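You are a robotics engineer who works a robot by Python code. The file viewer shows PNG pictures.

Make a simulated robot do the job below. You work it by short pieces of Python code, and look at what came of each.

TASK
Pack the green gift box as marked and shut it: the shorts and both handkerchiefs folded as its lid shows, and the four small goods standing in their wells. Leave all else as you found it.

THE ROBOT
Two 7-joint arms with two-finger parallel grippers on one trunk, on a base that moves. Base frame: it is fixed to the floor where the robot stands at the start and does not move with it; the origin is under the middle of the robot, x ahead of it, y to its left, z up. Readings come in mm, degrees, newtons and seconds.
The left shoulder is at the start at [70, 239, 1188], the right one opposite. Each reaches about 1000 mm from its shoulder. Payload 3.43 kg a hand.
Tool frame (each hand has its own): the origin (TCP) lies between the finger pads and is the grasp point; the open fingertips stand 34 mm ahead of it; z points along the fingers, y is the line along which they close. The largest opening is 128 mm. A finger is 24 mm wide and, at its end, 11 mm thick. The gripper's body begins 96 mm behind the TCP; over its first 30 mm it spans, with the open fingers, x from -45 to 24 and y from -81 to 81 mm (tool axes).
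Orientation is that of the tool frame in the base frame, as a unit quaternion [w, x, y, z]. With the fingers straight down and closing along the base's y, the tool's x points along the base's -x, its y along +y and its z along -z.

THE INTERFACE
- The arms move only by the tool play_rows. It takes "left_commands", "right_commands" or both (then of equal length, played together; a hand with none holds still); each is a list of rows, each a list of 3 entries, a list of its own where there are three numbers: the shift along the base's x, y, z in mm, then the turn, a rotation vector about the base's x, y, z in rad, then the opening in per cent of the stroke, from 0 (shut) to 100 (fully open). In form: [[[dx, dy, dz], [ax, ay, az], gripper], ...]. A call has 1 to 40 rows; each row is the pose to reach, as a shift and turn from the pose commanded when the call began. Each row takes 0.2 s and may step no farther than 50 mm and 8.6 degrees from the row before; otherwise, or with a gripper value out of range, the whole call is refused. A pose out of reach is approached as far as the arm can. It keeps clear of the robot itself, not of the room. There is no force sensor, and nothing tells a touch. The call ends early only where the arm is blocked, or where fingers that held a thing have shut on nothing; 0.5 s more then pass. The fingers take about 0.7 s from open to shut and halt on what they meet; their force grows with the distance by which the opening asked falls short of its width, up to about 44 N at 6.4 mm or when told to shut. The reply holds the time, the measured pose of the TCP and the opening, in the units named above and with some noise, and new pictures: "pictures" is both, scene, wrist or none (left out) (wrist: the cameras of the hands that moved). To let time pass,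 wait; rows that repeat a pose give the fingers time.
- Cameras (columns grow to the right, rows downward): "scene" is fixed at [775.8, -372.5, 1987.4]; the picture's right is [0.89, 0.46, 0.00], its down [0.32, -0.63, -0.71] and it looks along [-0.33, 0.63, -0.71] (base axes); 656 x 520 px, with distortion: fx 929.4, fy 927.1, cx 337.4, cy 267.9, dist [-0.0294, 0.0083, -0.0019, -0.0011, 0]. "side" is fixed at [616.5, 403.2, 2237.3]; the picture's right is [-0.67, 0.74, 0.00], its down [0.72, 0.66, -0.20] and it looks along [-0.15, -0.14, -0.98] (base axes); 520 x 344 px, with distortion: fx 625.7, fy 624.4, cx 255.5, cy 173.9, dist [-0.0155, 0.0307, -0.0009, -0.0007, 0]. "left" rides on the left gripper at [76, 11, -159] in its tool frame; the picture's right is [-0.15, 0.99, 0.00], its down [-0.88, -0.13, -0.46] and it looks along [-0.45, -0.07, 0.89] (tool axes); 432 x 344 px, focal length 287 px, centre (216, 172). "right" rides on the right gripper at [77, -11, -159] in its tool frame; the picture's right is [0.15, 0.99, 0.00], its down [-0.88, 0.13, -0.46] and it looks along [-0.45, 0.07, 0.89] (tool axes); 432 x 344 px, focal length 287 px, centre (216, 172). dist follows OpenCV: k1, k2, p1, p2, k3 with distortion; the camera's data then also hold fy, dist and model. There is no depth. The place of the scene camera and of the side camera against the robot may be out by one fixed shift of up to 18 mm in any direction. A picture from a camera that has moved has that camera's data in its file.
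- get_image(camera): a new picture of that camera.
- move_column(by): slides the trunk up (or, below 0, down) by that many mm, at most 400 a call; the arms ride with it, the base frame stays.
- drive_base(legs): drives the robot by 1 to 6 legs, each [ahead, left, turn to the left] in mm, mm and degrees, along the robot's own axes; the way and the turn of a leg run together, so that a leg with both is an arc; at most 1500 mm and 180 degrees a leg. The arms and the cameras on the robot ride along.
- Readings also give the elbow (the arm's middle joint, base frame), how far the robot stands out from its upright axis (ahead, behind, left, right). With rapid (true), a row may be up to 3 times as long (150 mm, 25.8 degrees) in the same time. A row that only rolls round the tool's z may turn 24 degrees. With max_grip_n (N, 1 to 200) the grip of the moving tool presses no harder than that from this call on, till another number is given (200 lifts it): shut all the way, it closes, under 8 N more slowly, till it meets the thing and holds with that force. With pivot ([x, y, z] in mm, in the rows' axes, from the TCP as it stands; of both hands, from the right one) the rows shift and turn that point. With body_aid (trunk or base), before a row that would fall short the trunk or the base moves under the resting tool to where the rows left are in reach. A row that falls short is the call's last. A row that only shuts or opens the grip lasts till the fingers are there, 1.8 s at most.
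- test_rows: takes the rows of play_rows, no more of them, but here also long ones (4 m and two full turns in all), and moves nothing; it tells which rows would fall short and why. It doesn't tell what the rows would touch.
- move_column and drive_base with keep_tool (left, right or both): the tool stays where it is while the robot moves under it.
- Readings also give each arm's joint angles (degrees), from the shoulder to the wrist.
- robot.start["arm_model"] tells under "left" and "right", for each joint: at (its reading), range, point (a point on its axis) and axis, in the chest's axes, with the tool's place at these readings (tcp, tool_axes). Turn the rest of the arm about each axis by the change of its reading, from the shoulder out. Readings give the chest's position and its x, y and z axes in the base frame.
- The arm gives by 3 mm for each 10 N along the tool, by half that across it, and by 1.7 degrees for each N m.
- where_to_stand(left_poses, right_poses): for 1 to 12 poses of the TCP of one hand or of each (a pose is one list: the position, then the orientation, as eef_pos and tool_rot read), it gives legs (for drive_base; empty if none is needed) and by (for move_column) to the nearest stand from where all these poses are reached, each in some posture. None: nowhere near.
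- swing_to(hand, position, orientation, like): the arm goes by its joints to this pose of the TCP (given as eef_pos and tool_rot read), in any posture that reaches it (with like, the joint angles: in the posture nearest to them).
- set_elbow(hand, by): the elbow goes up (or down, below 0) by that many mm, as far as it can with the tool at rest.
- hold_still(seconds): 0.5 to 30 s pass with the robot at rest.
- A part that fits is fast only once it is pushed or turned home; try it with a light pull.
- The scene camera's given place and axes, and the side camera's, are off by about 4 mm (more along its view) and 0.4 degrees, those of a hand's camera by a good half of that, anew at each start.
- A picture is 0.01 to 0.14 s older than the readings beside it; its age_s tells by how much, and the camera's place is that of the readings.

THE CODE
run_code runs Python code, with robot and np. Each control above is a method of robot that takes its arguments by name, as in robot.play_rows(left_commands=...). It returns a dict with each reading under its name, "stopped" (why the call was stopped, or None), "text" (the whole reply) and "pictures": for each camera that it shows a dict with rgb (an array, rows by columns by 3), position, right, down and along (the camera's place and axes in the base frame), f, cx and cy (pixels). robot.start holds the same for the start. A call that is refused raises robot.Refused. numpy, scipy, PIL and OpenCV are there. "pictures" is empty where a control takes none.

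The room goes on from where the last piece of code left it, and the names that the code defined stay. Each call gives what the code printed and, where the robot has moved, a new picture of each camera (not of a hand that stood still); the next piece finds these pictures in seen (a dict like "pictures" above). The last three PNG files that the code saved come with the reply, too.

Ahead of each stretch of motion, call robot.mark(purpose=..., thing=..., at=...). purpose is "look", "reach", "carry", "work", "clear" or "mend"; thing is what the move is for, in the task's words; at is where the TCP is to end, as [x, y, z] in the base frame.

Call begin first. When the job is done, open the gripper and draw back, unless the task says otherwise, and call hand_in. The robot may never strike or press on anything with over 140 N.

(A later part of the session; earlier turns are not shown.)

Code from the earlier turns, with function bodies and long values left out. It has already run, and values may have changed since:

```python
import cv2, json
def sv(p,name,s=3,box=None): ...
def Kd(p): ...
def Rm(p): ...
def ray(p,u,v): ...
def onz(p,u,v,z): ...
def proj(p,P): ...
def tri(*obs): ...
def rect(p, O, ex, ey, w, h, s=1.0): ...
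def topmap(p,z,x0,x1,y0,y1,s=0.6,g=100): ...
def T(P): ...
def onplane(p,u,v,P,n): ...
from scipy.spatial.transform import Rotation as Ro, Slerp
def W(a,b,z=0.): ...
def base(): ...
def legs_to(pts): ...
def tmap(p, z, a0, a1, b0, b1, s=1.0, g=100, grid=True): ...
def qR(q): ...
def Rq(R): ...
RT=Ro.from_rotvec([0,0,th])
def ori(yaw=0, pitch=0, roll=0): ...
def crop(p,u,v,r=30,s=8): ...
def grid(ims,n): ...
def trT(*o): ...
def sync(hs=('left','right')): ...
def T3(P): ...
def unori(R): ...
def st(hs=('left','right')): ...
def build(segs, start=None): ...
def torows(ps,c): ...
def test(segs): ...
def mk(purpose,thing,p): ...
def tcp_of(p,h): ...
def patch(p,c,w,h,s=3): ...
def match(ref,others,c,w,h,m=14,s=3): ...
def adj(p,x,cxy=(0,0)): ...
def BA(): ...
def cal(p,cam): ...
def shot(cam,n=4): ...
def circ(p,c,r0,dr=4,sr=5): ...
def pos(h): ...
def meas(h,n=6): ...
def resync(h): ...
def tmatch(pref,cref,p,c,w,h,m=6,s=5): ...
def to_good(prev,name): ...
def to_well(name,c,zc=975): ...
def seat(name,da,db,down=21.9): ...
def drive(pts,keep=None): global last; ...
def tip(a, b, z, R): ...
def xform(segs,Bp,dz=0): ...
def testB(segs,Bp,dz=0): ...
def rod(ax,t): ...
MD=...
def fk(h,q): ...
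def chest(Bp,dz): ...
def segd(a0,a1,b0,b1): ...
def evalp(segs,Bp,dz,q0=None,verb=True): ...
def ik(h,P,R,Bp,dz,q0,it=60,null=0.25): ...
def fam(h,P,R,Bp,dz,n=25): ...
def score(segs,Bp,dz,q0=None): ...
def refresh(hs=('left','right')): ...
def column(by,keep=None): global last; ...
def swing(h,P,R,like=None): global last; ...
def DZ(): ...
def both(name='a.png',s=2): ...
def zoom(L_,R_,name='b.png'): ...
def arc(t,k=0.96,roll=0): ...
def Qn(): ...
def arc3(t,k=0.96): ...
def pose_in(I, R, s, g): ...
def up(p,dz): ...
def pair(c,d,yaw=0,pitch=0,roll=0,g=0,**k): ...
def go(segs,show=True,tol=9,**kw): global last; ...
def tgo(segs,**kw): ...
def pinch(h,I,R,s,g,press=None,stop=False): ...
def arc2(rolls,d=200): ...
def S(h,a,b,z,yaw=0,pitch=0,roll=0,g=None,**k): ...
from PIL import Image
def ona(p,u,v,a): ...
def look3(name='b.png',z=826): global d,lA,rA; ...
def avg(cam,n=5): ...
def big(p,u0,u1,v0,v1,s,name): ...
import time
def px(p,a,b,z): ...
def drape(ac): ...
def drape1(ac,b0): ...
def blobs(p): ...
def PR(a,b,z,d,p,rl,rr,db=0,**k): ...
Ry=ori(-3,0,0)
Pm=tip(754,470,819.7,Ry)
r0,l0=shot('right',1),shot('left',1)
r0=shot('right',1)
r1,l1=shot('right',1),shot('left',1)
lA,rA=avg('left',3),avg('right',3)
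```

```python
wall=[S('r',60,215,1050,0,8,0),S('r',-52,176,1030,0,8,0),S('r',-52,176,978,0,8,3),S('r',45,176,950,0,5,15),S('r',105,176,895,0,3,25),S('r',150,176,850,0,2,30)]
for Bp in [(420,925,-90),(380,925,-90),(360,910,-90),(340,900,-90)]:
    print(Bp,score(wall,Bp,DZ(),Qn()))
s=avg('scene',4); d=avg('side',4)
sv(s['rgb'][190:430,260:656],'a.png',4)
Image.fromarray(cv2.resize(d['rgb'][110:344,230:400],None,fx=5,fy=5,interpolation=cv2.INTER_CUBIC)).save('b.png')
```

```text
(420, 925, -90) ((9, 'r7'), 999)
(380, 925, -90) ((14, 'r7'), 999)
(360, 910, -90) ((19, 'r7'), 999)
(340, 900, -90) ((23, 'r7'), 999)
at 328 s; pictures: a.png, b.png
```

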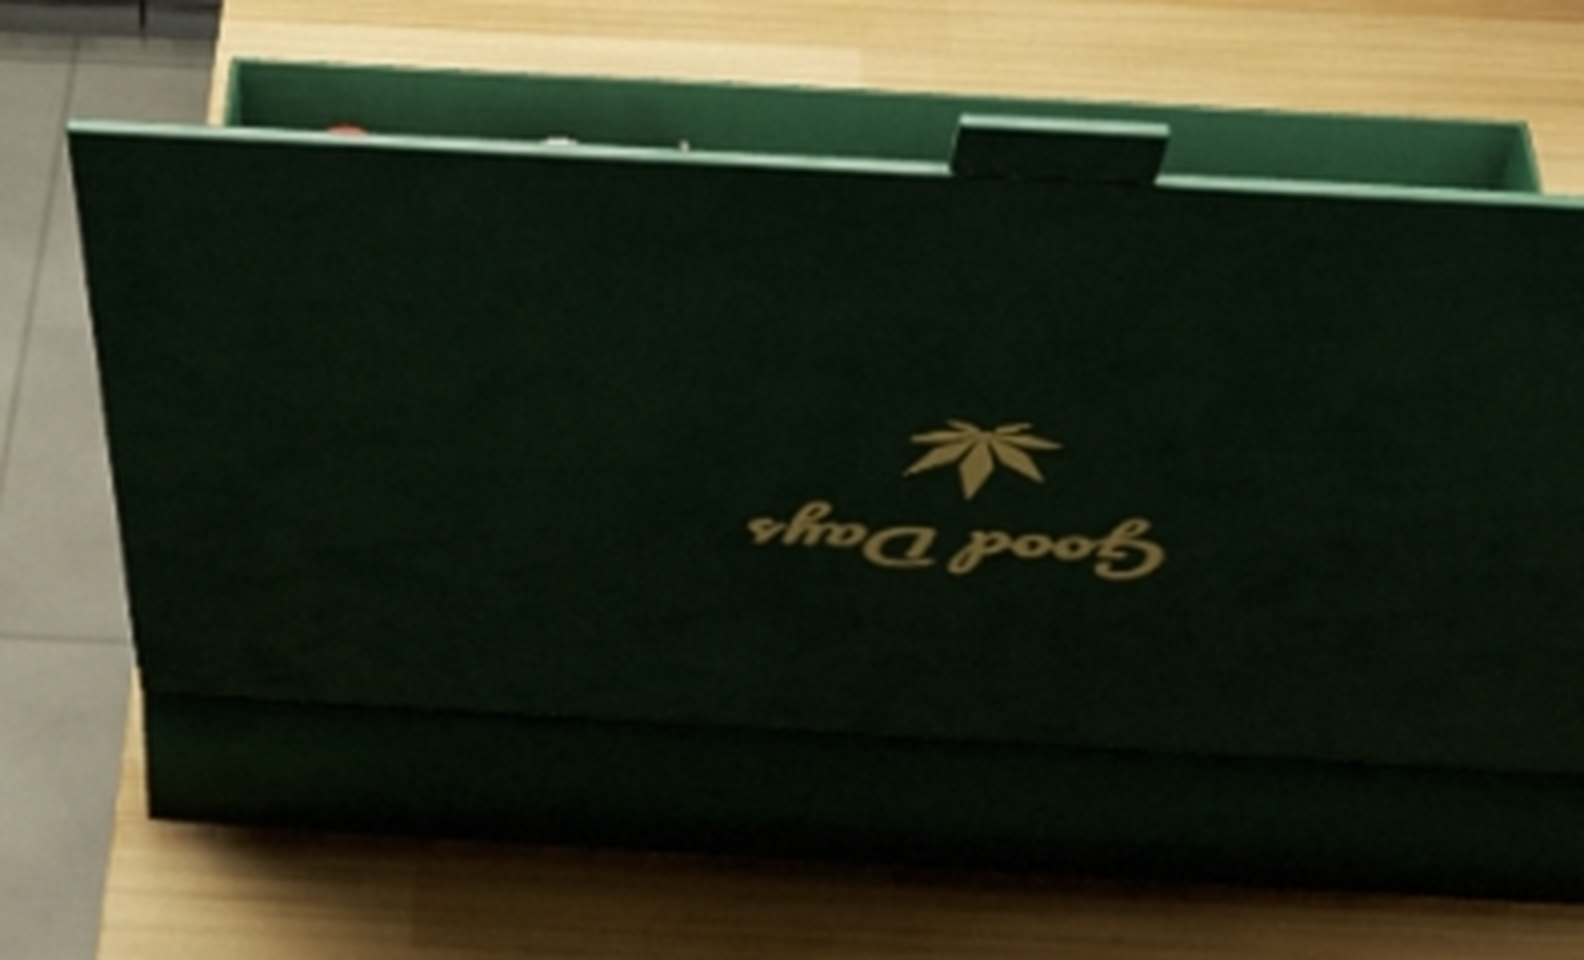

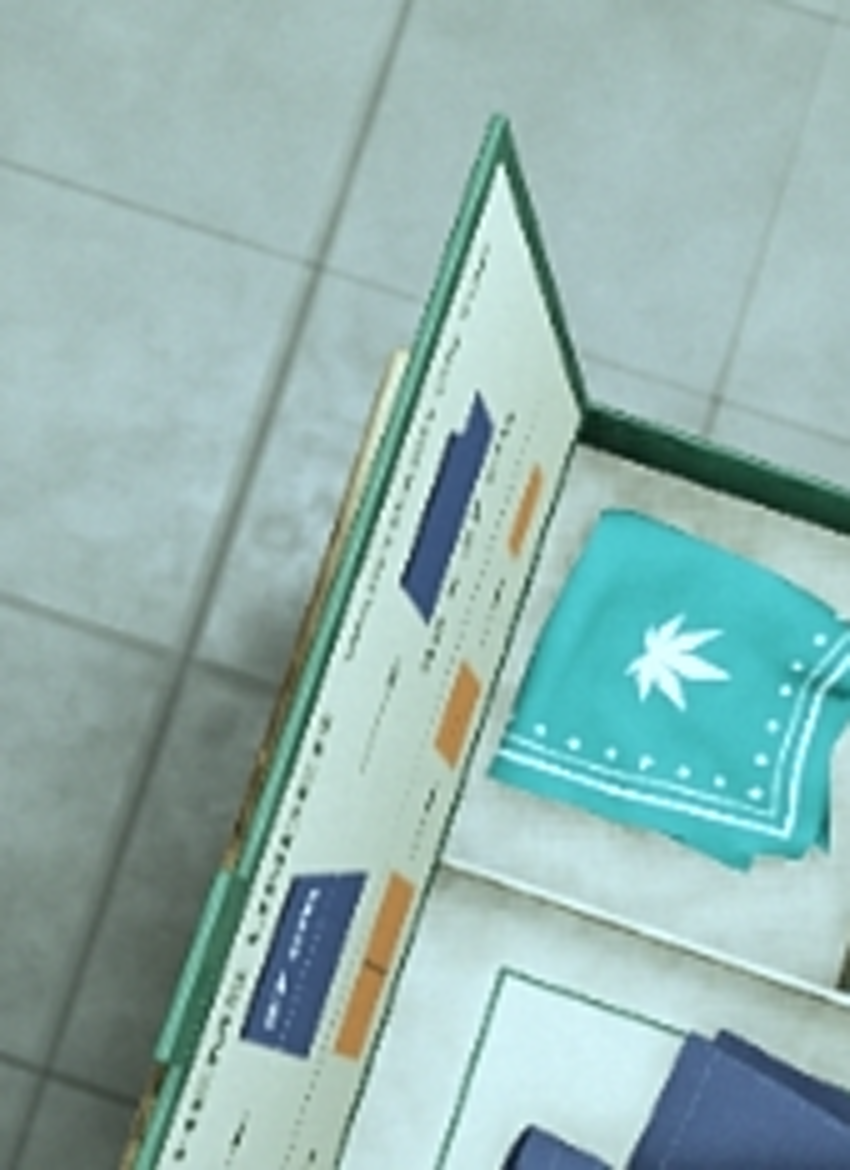

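```python
for nm,a_,b_ in [('corner',(277.2,221),(329.6,133)),('tab r',(500.2,219.2),(274.6,283.6)),('tab l',(551.6,221.6),(262,321.6))]:
    print(nm,trT((s,*a_),(d,*b_)))
def ona_(p,u,v,ax,val):
    o,r=ray(p,u,v); C=T3(o); dd=RT.inv().apply(r); return (C+dd*(val-C[ax])/dd[ax]).round(1)
print('tab base',ona_(s,497.2,232.3,0,266),ona_(s,549.2,234.8,0,336))
print('hinge right',ona_(s,296.5,363.5,0,12),'box bottom',ona_(s,297,394,2,821))
print('front rim corners',ona_(s,318,204.5,2,898),ona_(s,641.5,220.5,2,898))
m=robot.start['arm_model']; print([ (j['range']) for j in m['right']['joints']] if 'joints' in m['right'] else m['right'].keys())
```

```text
corner ([7.4, -1.3, 1264.3], [0.3, 0.3])
tab r ([263.9, -11.3, 1289.5], [0.6, 0.6])
tab l ([322.3, -11.6, 1289.1], [0.3, 0.3])
tab base [ 266.     3.4 1255.6] [ 336.    41.  1220.6]
hinge right [ 12.   71.8 911.3] box bottom [  8.7  83.3 821. ]
front rim corners [ 15.5 451.2 898. ] [589.7 441.5 898. ]
dict_keys(['at', 'range', 'point', 'axis', 'slides', 'tcp', 'tool_axes'])
at 328 s; pictures: none, as the robot has not moved
```

```python
Hb,Hz,Rtab,atab=73.0,899.5,399.0,293.0
def lidpose(h,th,phi,g,ov=19,yo=0):
    t=np.radians(th); f=np.radians(phi)
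    X=np.array([atab,Hb+Rtab*np.sin(t),Hz+Rtab*np.cos(t)])
    m=X-ov*np.array([0,np.sin(f),np.cos(f)])+yo*np.array([0,np.cos(f),-np.sin(f)])
    R=ori(89,0,phi) if h=='l' else ori(-91,0,-phi)
    return {h:(tip(*m,R),R,g)}
def lidpath(h,p0,p1): return [lidpose(h,th,p0+(p1-p0)*(th+12)/102,30) for th in (-12,10,30,50,70,90)]
res=[]
for h in 'lr':
  for Bp in [(420,925,-90),(380,910,-90),(460,900,-90),(420,880,-90)]:
    for dz in (70,170,260):
      for p0,p1 in [(20,62),(35,55)]:
        q0=Qn(); hh='left' if h=='l' else 'right'
        q0[hh]=[90,25,-85,90,-100,90,-10]
        res.append((score(lidpath(h,p0,p1),Bp,dz,q0)[0],h,Bp,dz,p0,p1))
res.sort(key=lambda r:-r[0][0])
for r in res[:14]: print(r)
```

```text
((-8, 'l4'), 'l', (420, 880, -90), 260, 35, 55)
((-11, 'l4'), 'l', (380, 910, -90), 260, 35, 55)
((-15, 'r3'), 'r', (380, 910, -90), 170, 35, 55)
((-16, 'l4'), 'l', (420, 880, -90), 170, 35, 55)
((-23, 'l4'), 'l', (380, 910, -90), 170, 35, 55)
((-32, 'r3'), 'r', (420, 925, -90), 170, 35, 55)
((-34, 'r3'), 'r', (380, 910, -90), 170, 20, 62)
((-40, 'r3'), 'r', (380, 910, -90), 260, 35, 55)
((-45, 'l4'), 'l', (380, 910, -90), 70, 35, 55)
((-46, 'l4'), 'l', (420, 880, -90), 70, 35, 55)
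((-47, 'r4'), 'r', (380, 910, -90), 70, 35, 55)
((-48, 'r3'), 'r', (420, 925, -90), 170, 20, 62)
((-48, 'r6'), 'r', (420, 880, -90), 170, 35, 55)
((-52, 'r4'), 'r', (380, 910, -90), 70, 20, 62)
at 328 s; pictures: none, as the robot has not moved
```

```python
q0=Qn(); q0['left']=[90,25,-85,90,-100,90,-10]; q0['right']=[90,25,-85,90,-100,90,-10]
print(MD['left']['rg'].tolist())
for h,Bp,dz in [('l',(420,880,-90),260),('r',(380,910,-90),170),('l',(420,925,-90),70)]:
    print(h,Bp,dz); evalp(lidpath(h,35,55),Bp,dz,q0)
# side pinch of the tab (closing along a), pitch only
def lidside(h,th,phi,g=58,ov=11):
    t=np.radians(th); X=np.array([atab,Hb+(Rtab-ov)*np.sin(t),Hz+(Rtab-ov)*np.cos(t)]); R=ori(-1,phi,0)
    f=np.radians(phi); return {h:(tip(*(X-5*np.array([0,np.sin(f),np.cos(f)])),R),R,g)}
for Bp,dz in [((420,925,-90),70),((420,925,-90),170),((420,900,-90),170)]:
    for p0,p1 in [(50,20),(65,10),(40,40)]:
        print(Bp,dz,p0,p1,[score([lidside(h,th,p0+(p1-p0)*(th+12)/102) for th in (-12,10,30,50,70,90)],Bp,dz,Qn())[0] for h in 'lr'])
```

```text
[[-66.0, 170.0], [-23.0, 147.0], [-147.0, 147.0], [2.0, 144.0], [-164.0, 164.0], [-115.0, 115.0], [-172.0, 172.0]]
l (420, 880, -90) 260
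    l e1 m0(j2) elb[464, 427, 1475]
    l e0 m21(j2) elb[618, 390, 1539]
    l e0 m20(j2) elb[605, 396, 1556]
    l e0 m10(j2) elb[535, 401, 1503]
    l e0 m3(j2) elb[489, 424, 1365]
    l e0 m2(j5) elb[498, 477, 1227]
r (380, 910, -90) 170
    r e0 m30(j2) elb[119, 418, 1445]
    r e0 m39(j6) elb[-5, 455, 1485]
    r e0 m21(j4) elb[-35, 470, 1490]
    r e0 m1(j4) elb[12, 443, 1464]
    r e12 m0(j4) elb[92, 413, 1324]
    r e15 m0(j3) elb[162, 429, 1229]
l (420, 925, -90) 70
    l e76 m0(j2) elb[464, 488, 1370]
    l e0 m17(j2) elb[585, 470, 1437]
    l e0 m23(j2) elb[629, 484, 1475]
    l e0 m18(j2) elb[592, 487, 1472]
    l e0 m6(j2) elb[511, 474, 1393]
    l e0 m1(j2) elb[480, 464, 1232]
(420, 925, -90) 70 50 20 [(-338, 'l4'), (2, 'r4')]
(420, 925, -90) 70 65 10 [(13, 'l2'), (5, 'r4')]
(420, 925, -90) 70 40 40 [(-44, 'l4'), (-34, 'r4')]
(420, 925, -90) 170 50 20 [(7, 'l2'), (4, 'r4')]
(420, 925, -90) 170 65 10 [(14, 'l2'), (7, 'r4')]
(420, 925, -90) 170 40 40 [(-21, 'l4'), (-13, 'r4')]
(420, 900, -90) 170 50 20 [(12, 'l2'), (-1, 'r4')]
(420, 900, -90) 170 65 10 [(17, 'l2'), (3, 'r4')]
(420, 900, -90) 170 40 40 [(-9, 'l4'), (-32, 'r4')]
at 328 s; pictures: none, as the robot has not moved
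```

```python
def lidpose(h,th,phi,g,ov=19,yo=0,tw=0):
    t=np.radians(th); f=np.radians(phi)
    X=np.array([atab,Hb+Rtab*np.sin(t),Hz+Rtab*np.cos(t)])
    m=X-ov*np.array([0,np.sin(f),np.cos(f)])+yo*np.array([0,np.cos(f),-np.sin(f)])
    # tw: lean of the hand about its closing axis (wrist toward +a when positive)
    R=ori(89,0,phi) if h=='l' else ori(-91,0,-phi)
    R=R*Ro.from_rotvec([0,np.radians(tw)*(1 if h=='l' else -1),0])
    return {h:(tip(*m,R),R,g)}
def lidpath(h,p0,p1,t0=0,t1=0,ths=(-12,10,30,50,70,90)): return [lidpose(h,th,p0+(p1-p0)*(th+12)/102,30,tw=t0+(t1-t0)*(th+12)/102) for th in ths]
for h in 'lr':
    p=lidpose(h,30,40,30,tw=20)[h]; print(h,'fingers point',RT.inv().apply(p[1].apply([0,0,1])).round(2),'camera side',RT.inv().apply(p[1].apply([1,0,0])).round(2))
res=[]; t00=time.time()
for h,tws in (('l',[(15,35),(25,25),(10,45)]),('r',[(-15,-35),(-25,-25),(0,-40)])):
  for Bp in [(420,925,-90),(380,910,-90),(420,895,-90)]:
    for dz in (70,170,250):
      for p0,p1 in [(25,62),(35,58)]:
        for t0,t1 in tws:
          res.append((score(lidpath(h,p0,p1,t0,t1),Bp,dz,q0)[0],h,Bp,dz,p0,p1,t0,t1))
res.sort(key=lambda r:-r[0][0])
for r in res[:16]: print(r)
print([r for r in res if r[3]==70][:4])
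```

```text
l fingers point [-0.35 -0.6  -0.72] camera side [-0.94  0.24  0.26]
r fingers point [-0.35 -0.6  -0.72] camera side [ 0.94 -0.24 -0.26]
((4, 'r4'), 'r', (420, 925, -90), 250, 35, 58, -15, -35)
((3, 'r4'), 'r', (420, 925, -90), 250, 35, 58, -25, -25)
((3, 'r4'), 'r', (420, 925, -90), 250, 35, 58, 0, -40)
((2, 'r4'), 'r', (380, 910, -90), 250, 25, 62, -15, -35)
((2, 'r4'), 'r', (380, 910, -90), 250, 25, 62, -25, -25)
((2, 'r4'), 'r', (380, 910, -90), 250, 25, 62, 0, -40)
((2, 'r4'), 'r', (380, 910, -90), 250, 35, 58, -15, -35)
((1, 'r4'), 'r', (420, 925, -90), 250, 25, 62, -15, -35)
((1, 'r4'), 'r', (380, 910, -90), 250, 35, 58, -25, -25)
((1, 'r4'), 'r', (380, 910, -90), 250, 35, 58, 0, -40)
((-2, 'r4'), 'r', (420, 895, -90), 250, 25, 62, -15, -35)
((-3, 'r4'), 'r', (420, 895, -90), 250, 35, 58, -15, -35)
((-4, 'l5'), 'l', (380, 910, -90), 250, 35, 58, 10, 45)
((-5, 'r4'), 'r', (420, 925, -90), 170, 35, 58, 0, -40)
((-6, 'r5'), 'r', (420, 925, -90), 170, 35, 58, -15, -35)
((-6, 'r4'), 'r', (420, 895, -90), 250, 25, 62, -25, -25)
[((-23, 'l2'), 'l', (380, 910, -90), 70, 35, 58, 25, 25), ((-31, 'l4'), 'l', (380, 910, -90), 70, 35, 58, 10, 45), ((-33, 'l4'), 'l', (420, 895, -90), 70, 35, 58, 10, 45), ((-46, 'l4'), 'l', (420, 925, -90), 70, 35, 58, 25, 25)]
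at 328 s; pictures: none, as the robot has not moved
```

```python
mk('carry','orange handkerchief',[-52,176,1012])
tgo([{**S('r',720,470,1035,0,5,0,0),**S('l',940,540,1010,0,0,45,90),'v':24},{**S('r',560,450,1055,0,6,0,0),**S('l',850,550,1060,0,0,52,90),'v':36}])
drive([(420,925,-90)])
segs=[S('r',250,250,1055,0,8,0,0,v=38),S('r',40,185,1050,0,8,0,0,v=36),S('r',-45,176,1030,0,8,0,0,v=24),S('r',-52,176,980,0,8,3,0,v=16)]
tgo(segs)
lA,rA=both(); d=shot('side',1)
sv(np.hstack([tmap(p,870,-140,240,40,330,2.0,50) for p in (d,rA)]),'b.png',1)
```

```text
8 rows: every row is in reach
left pos [ 878.2  550.9 1081.2] ori [ 0.2  0.2 52.1] gap 89.9 err [1.4 0.9 0.3] 0.3 q [36.2, 74.2, -29.6, 109.8, -53.8, 76.0, -153.6] elb [1187.  865. 1168.]
right pos [ 560.2  454.7 1090.6] ori [-0.2  6.1 -0.1] gap 2.5 err [0.2 1.1 1.8] 0.2 q [97.3, 14.3, -88.8, 99.0, -88.9, 91.1, -95.1] elb [ 226.  547. 1312.]
t 330.2 stopped None chest z 1257.9
base [419.6 925.  -90.1] None
21 rows: every row is in reach
right pos [ -49.5  180.6 1013.7] ori [0.2 8.  3. ] gap 2.5 err [ 0.7 -0.1  0.1] 0.2 q [89.3, 48.2, -90.0, 67.2, -95.7, 82.5, -160.7] elb [-116.  547. 1254.]
t 338.5 stopped None chest z 1257.9
at 339 s; pictures: scene, right, left, side, a.png, b.png
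```

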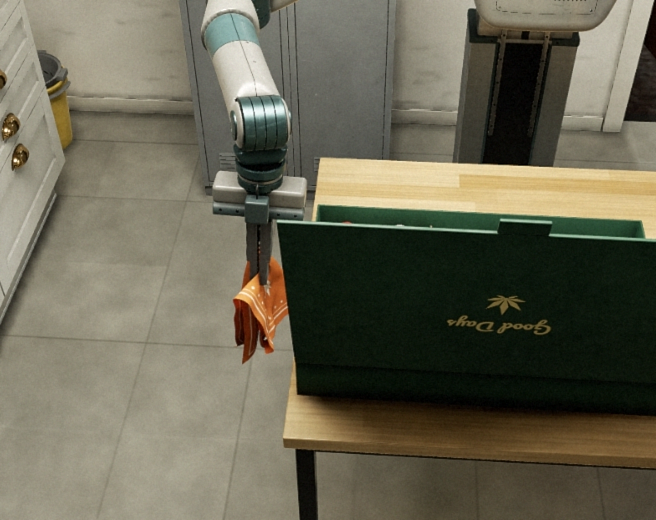

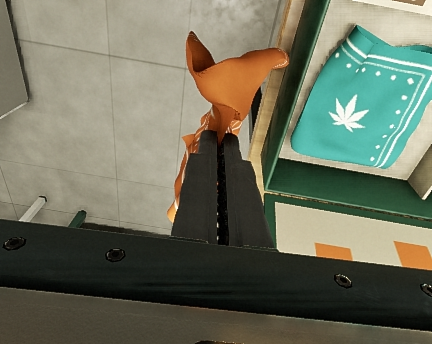

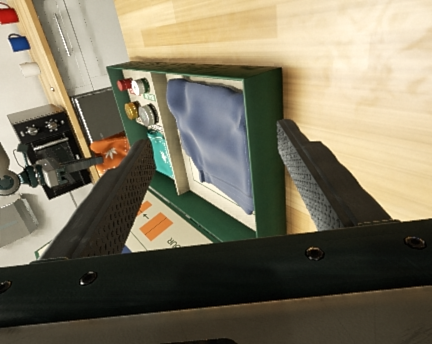

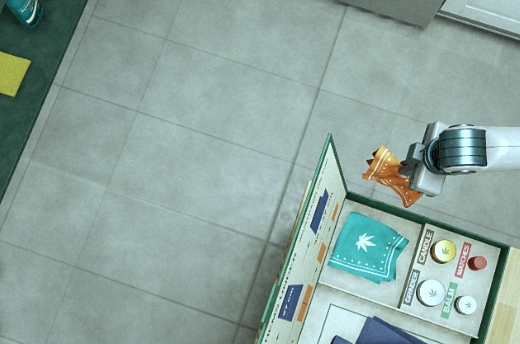

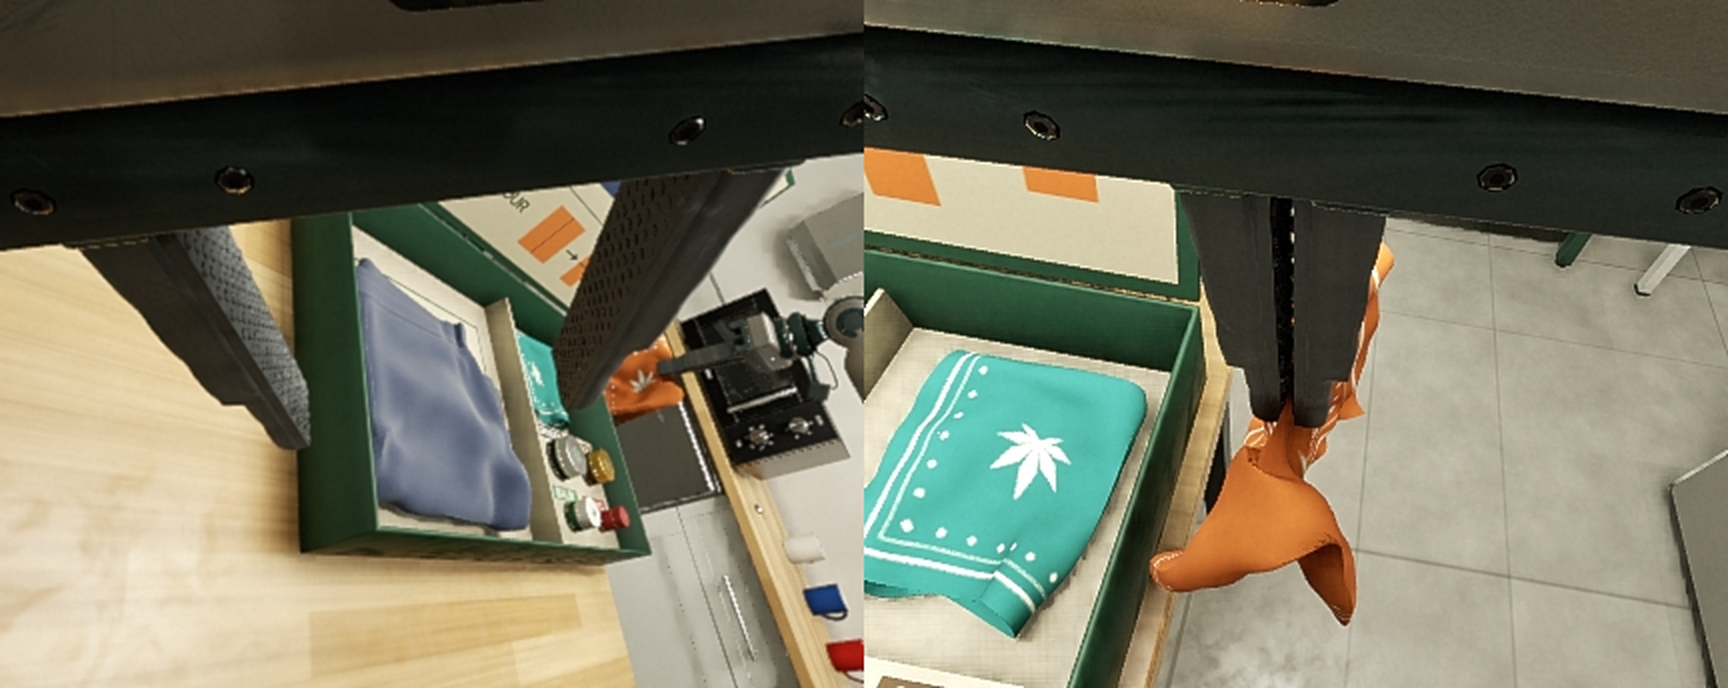

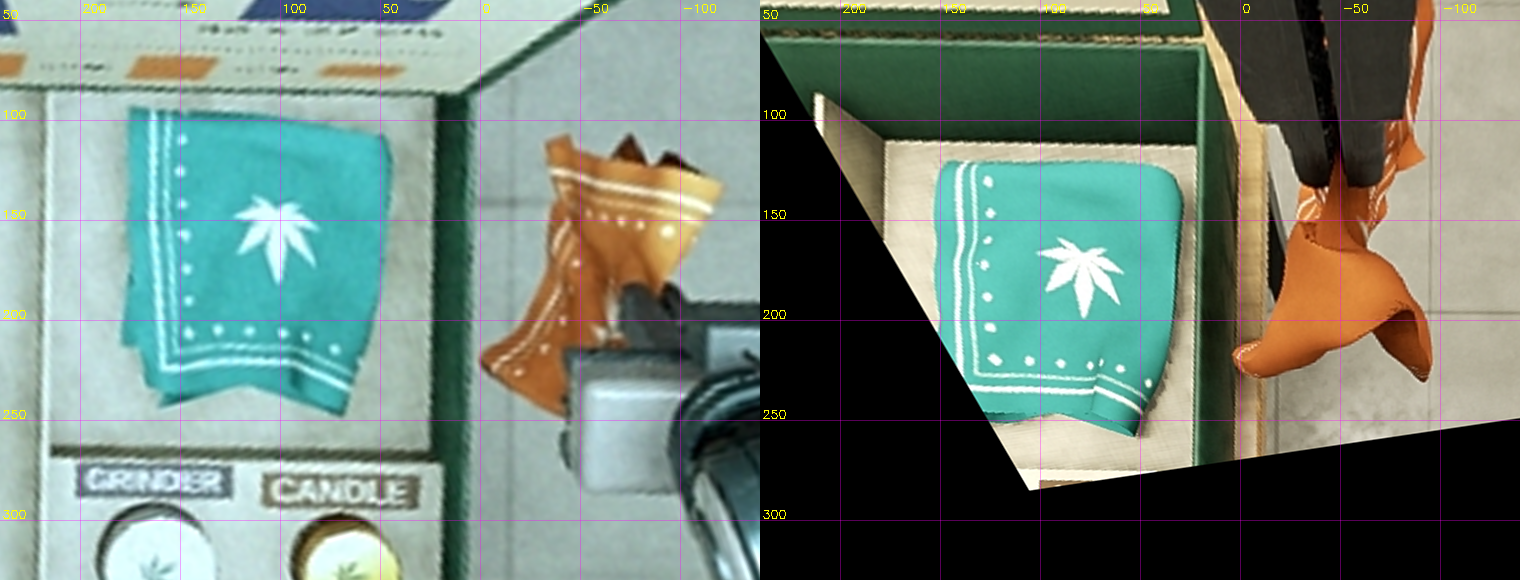

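```python
mk('carry','orange handkerchief',[115,182,930])
segs=[S('r',0,180,966,0,7,9,0,v=16),S('r',45,182,950,0,5,16,0,v=15),S('r',80,182,926,0,4,22,0,v=14),S('r',104,182,900,0,3,27,0,v=12)]
tgo(segs)
look3(z=880)
rA=avg('right'); big(rA,60,300,10,240,4.2,'c.png')
```

```text
16 rows: every row is in reach
right pos [119.5 183.6 929.6] ori [ 0.3  2.9 26.9] gap 2.5 err [ 0.  -0.  -0.7] 0.4 q [86.6, 25.7, -103.1, 69.3, -108.9, 92.3, -133.7] elb [  24.  458. 1227.]
t 342.9 stopped None chest z 1257.1
at 343 s; pictures: scene, right, side, a.png, b.png, c.png
```

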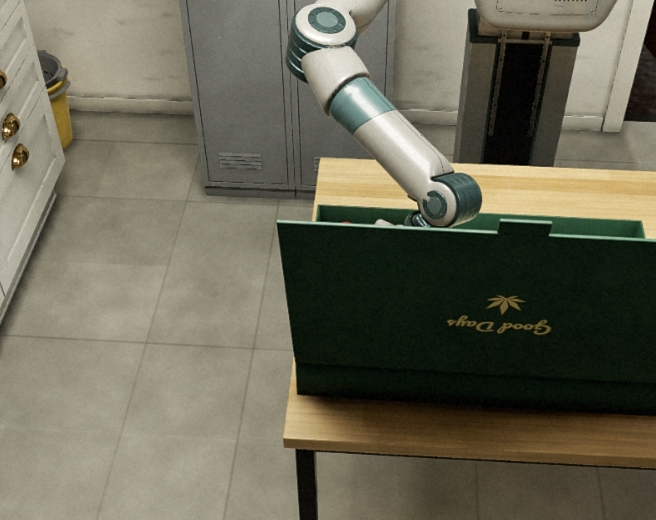

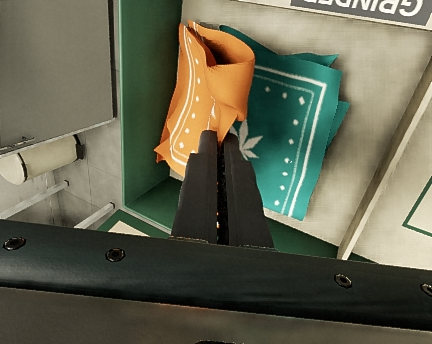

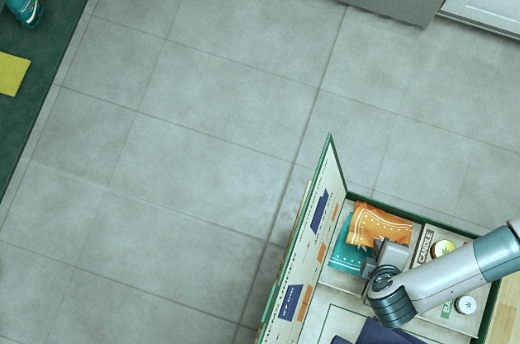

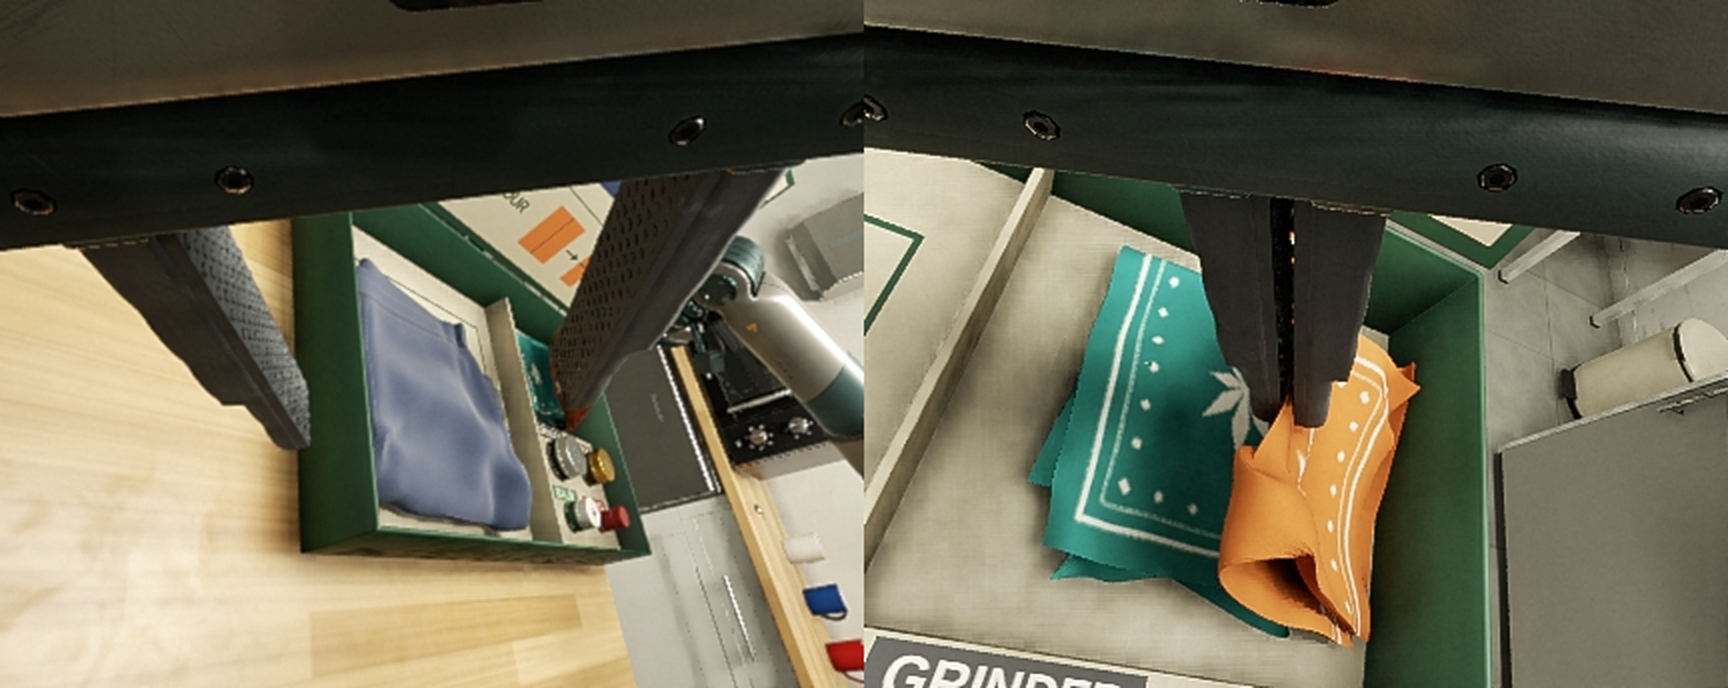

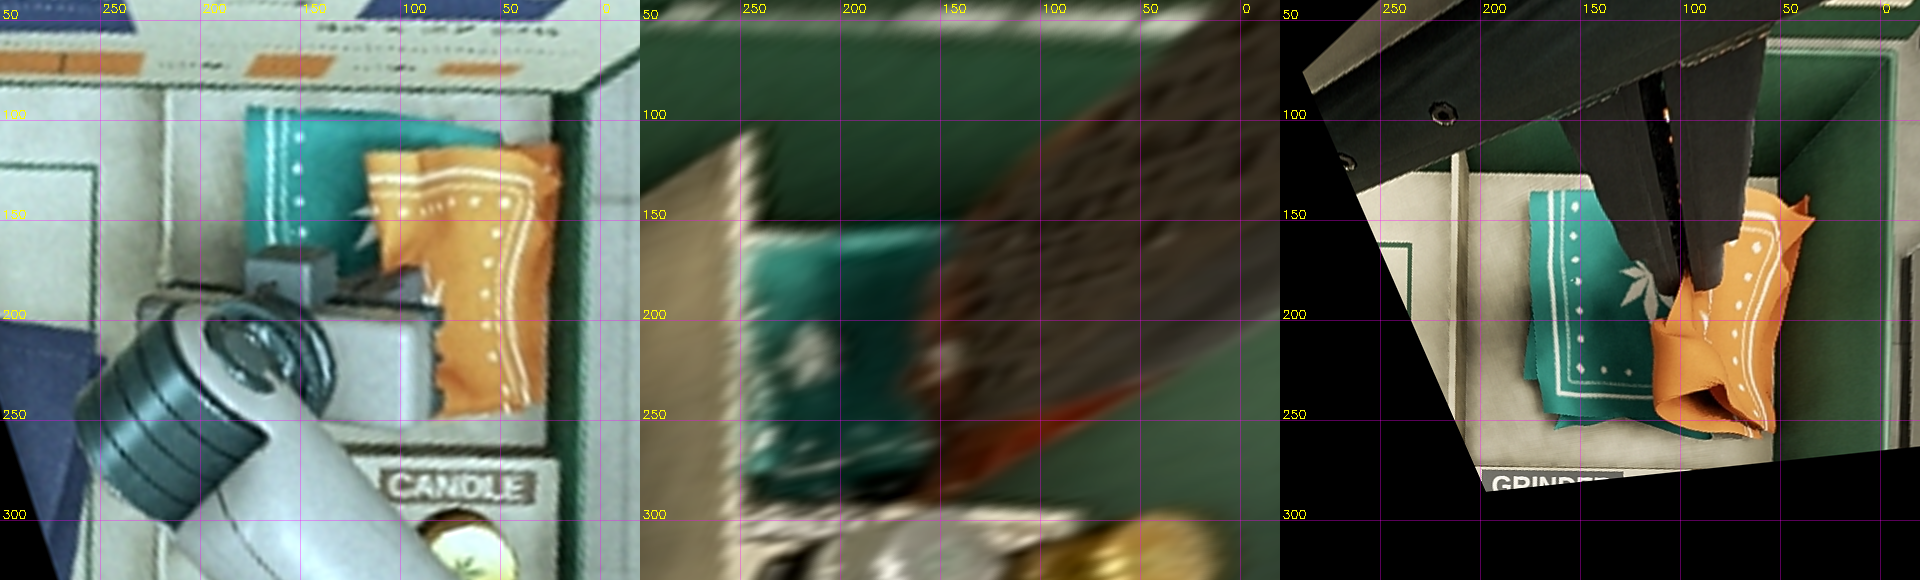

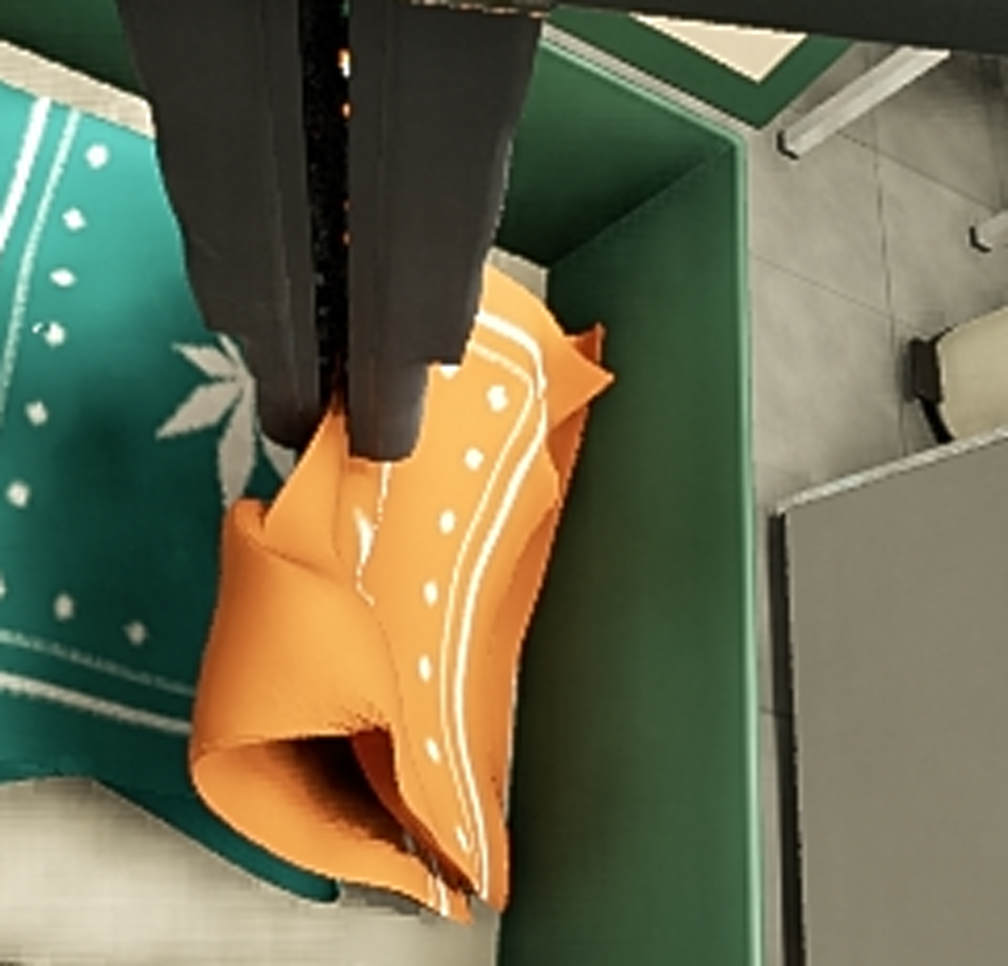

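```python
mk('carry','orange handkerchief',[178,179,882])
segs=[S('r',135,180,876,0,2,31,0,v=12),S('r',160,178,854,0,2,35,0,v=10)]
tgo(segs)
look3(z=850)
rA=avg('right'); big(rA,60,300,10,240,4.2,'c.png')
```

```text
8 rows: every row is in reach
right pos [180.  178.8 881.4] ori [ 0.1  2.1 35.1] gap 2.5 err [ 0.5 -0.1 -0.4] 0.2 q [82.2, 13.4, -107.1, 58.1, -112.0, 94.5, -130.7] elb [ 112.  438. 1191.]
t 345.3 stopped None chest z 1257.1
at 346 s; pictures: scene, right, side, a.png, b.png, c.png
```

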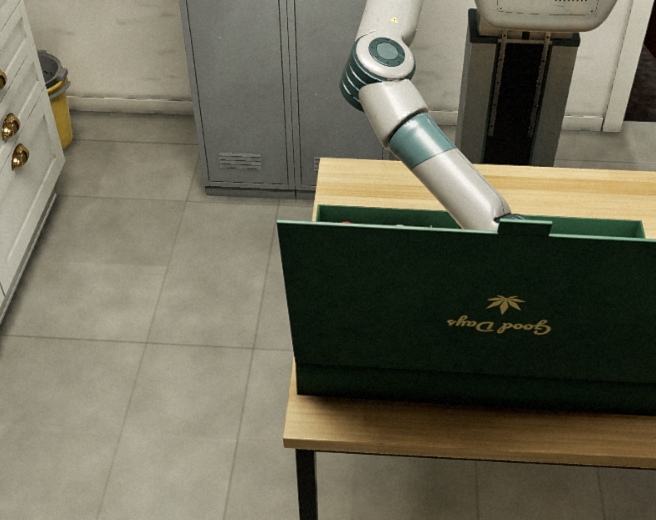

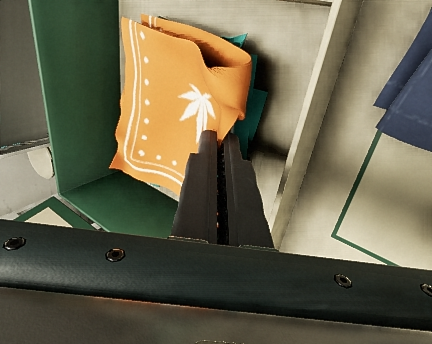

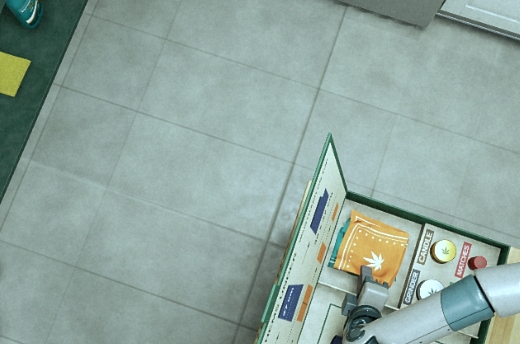

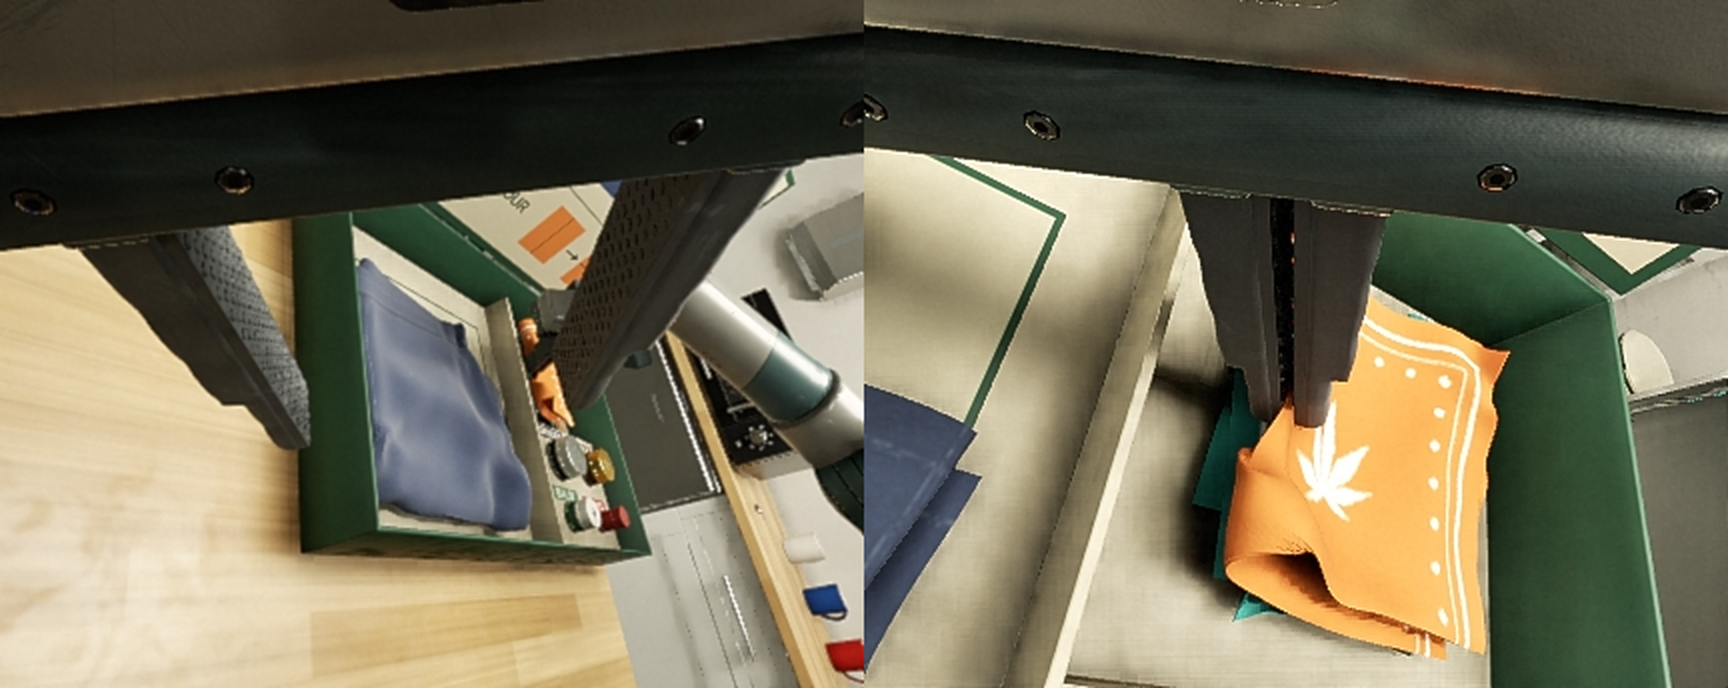

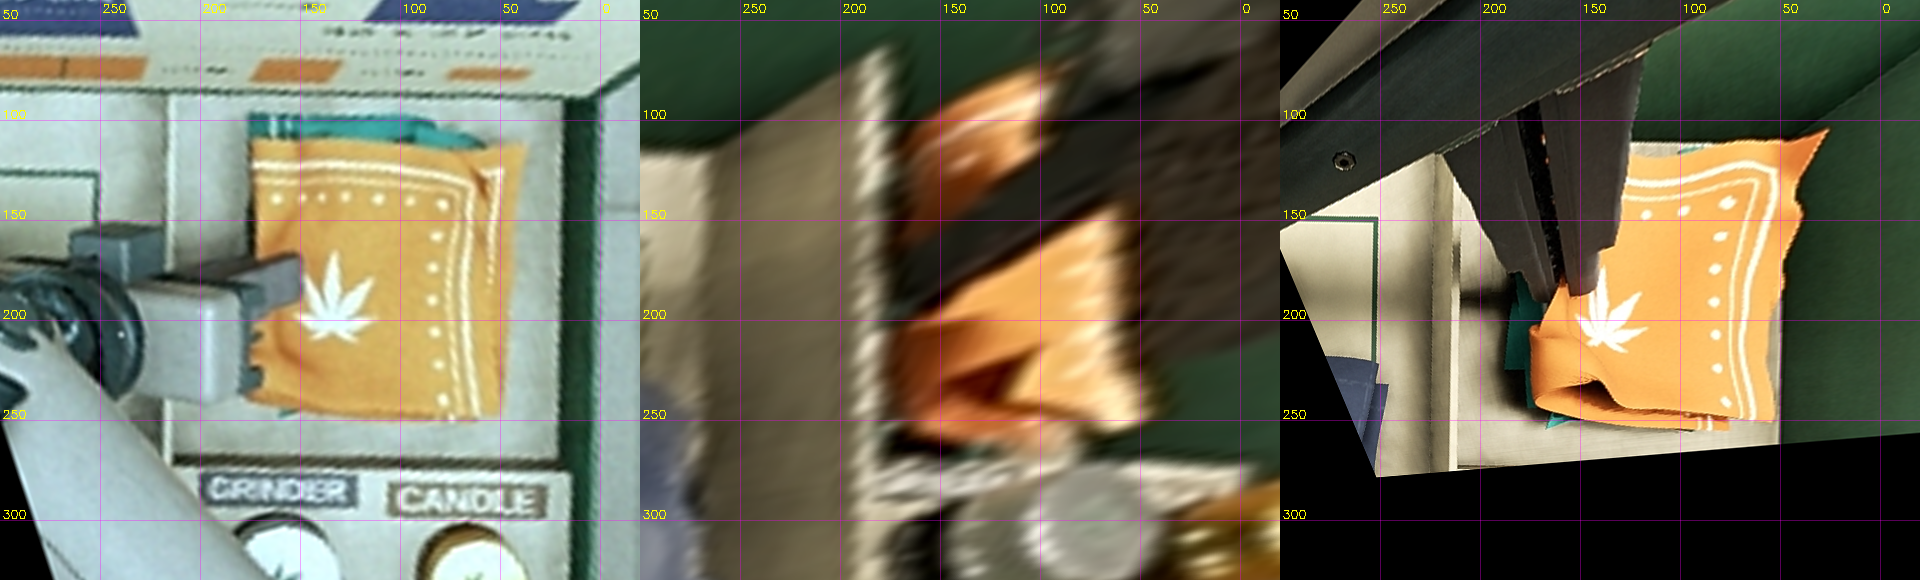

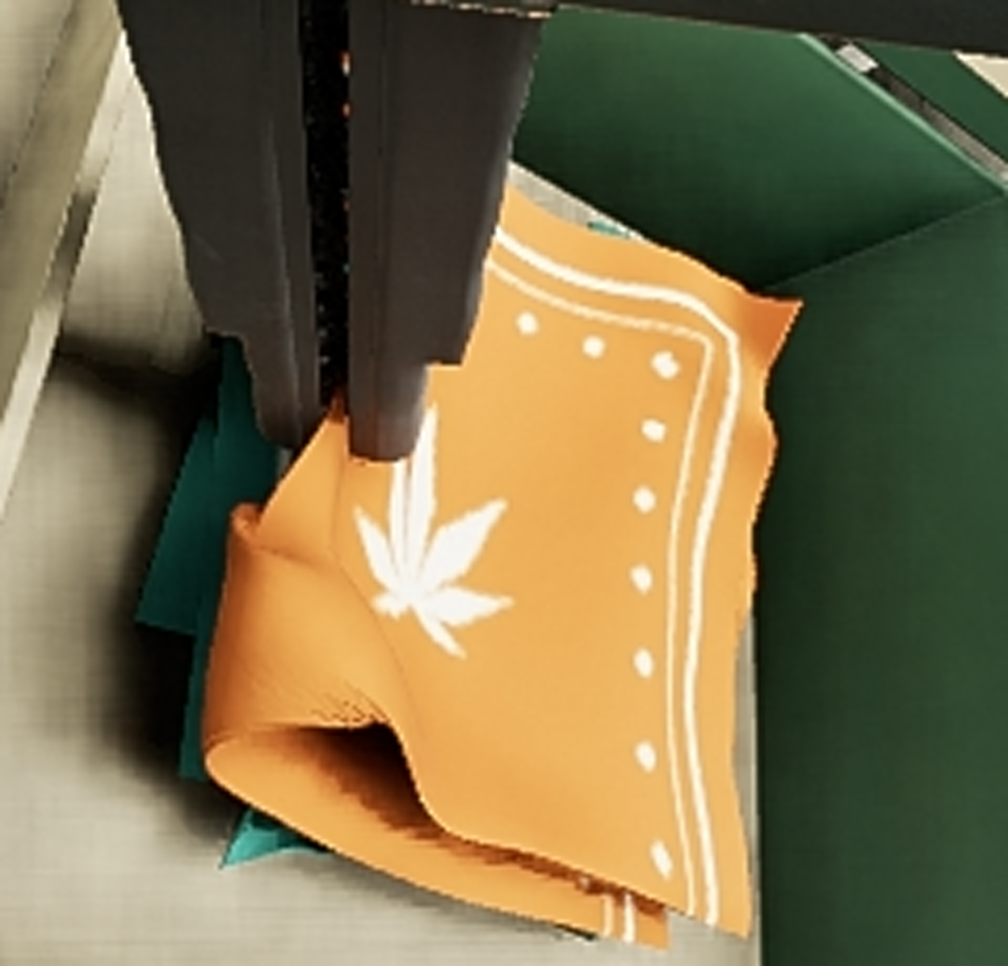

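```python
mk('clear','orange handkerchief',[225,215,1000])
segs=[S('r',162,178,851,0,2,35,18,n=3),S('r',190,178,880,0,2,33,22,v=13),S('r',205,215,965,0,8,22,46,v=26)]
tgo(segs)
look3(z=850)
rA=avg('right'); d=avg('side',6)
big(rA,40,300,10,220,4.2,'c.png')
sv(tmap(d,850,0,240,70,300,4.5,50),'a.png',1)
```

```text
11 rows: every row is in reach
right pos [218.6 218.8 995.8] ori [ 0.1  7.9 22.1] gap 45.5 err [ 0.8 -0.6 -0.4] 0.2 q [91.2, 24.1, -98.7, 83.6, -105.8, 97.2, -119.1] elb [  36.  453. 1261.]
t 348.3 stopped None chest z 1257.1
at 348 s; pictures: scene, right, side, b.png, c.png, a.png
```

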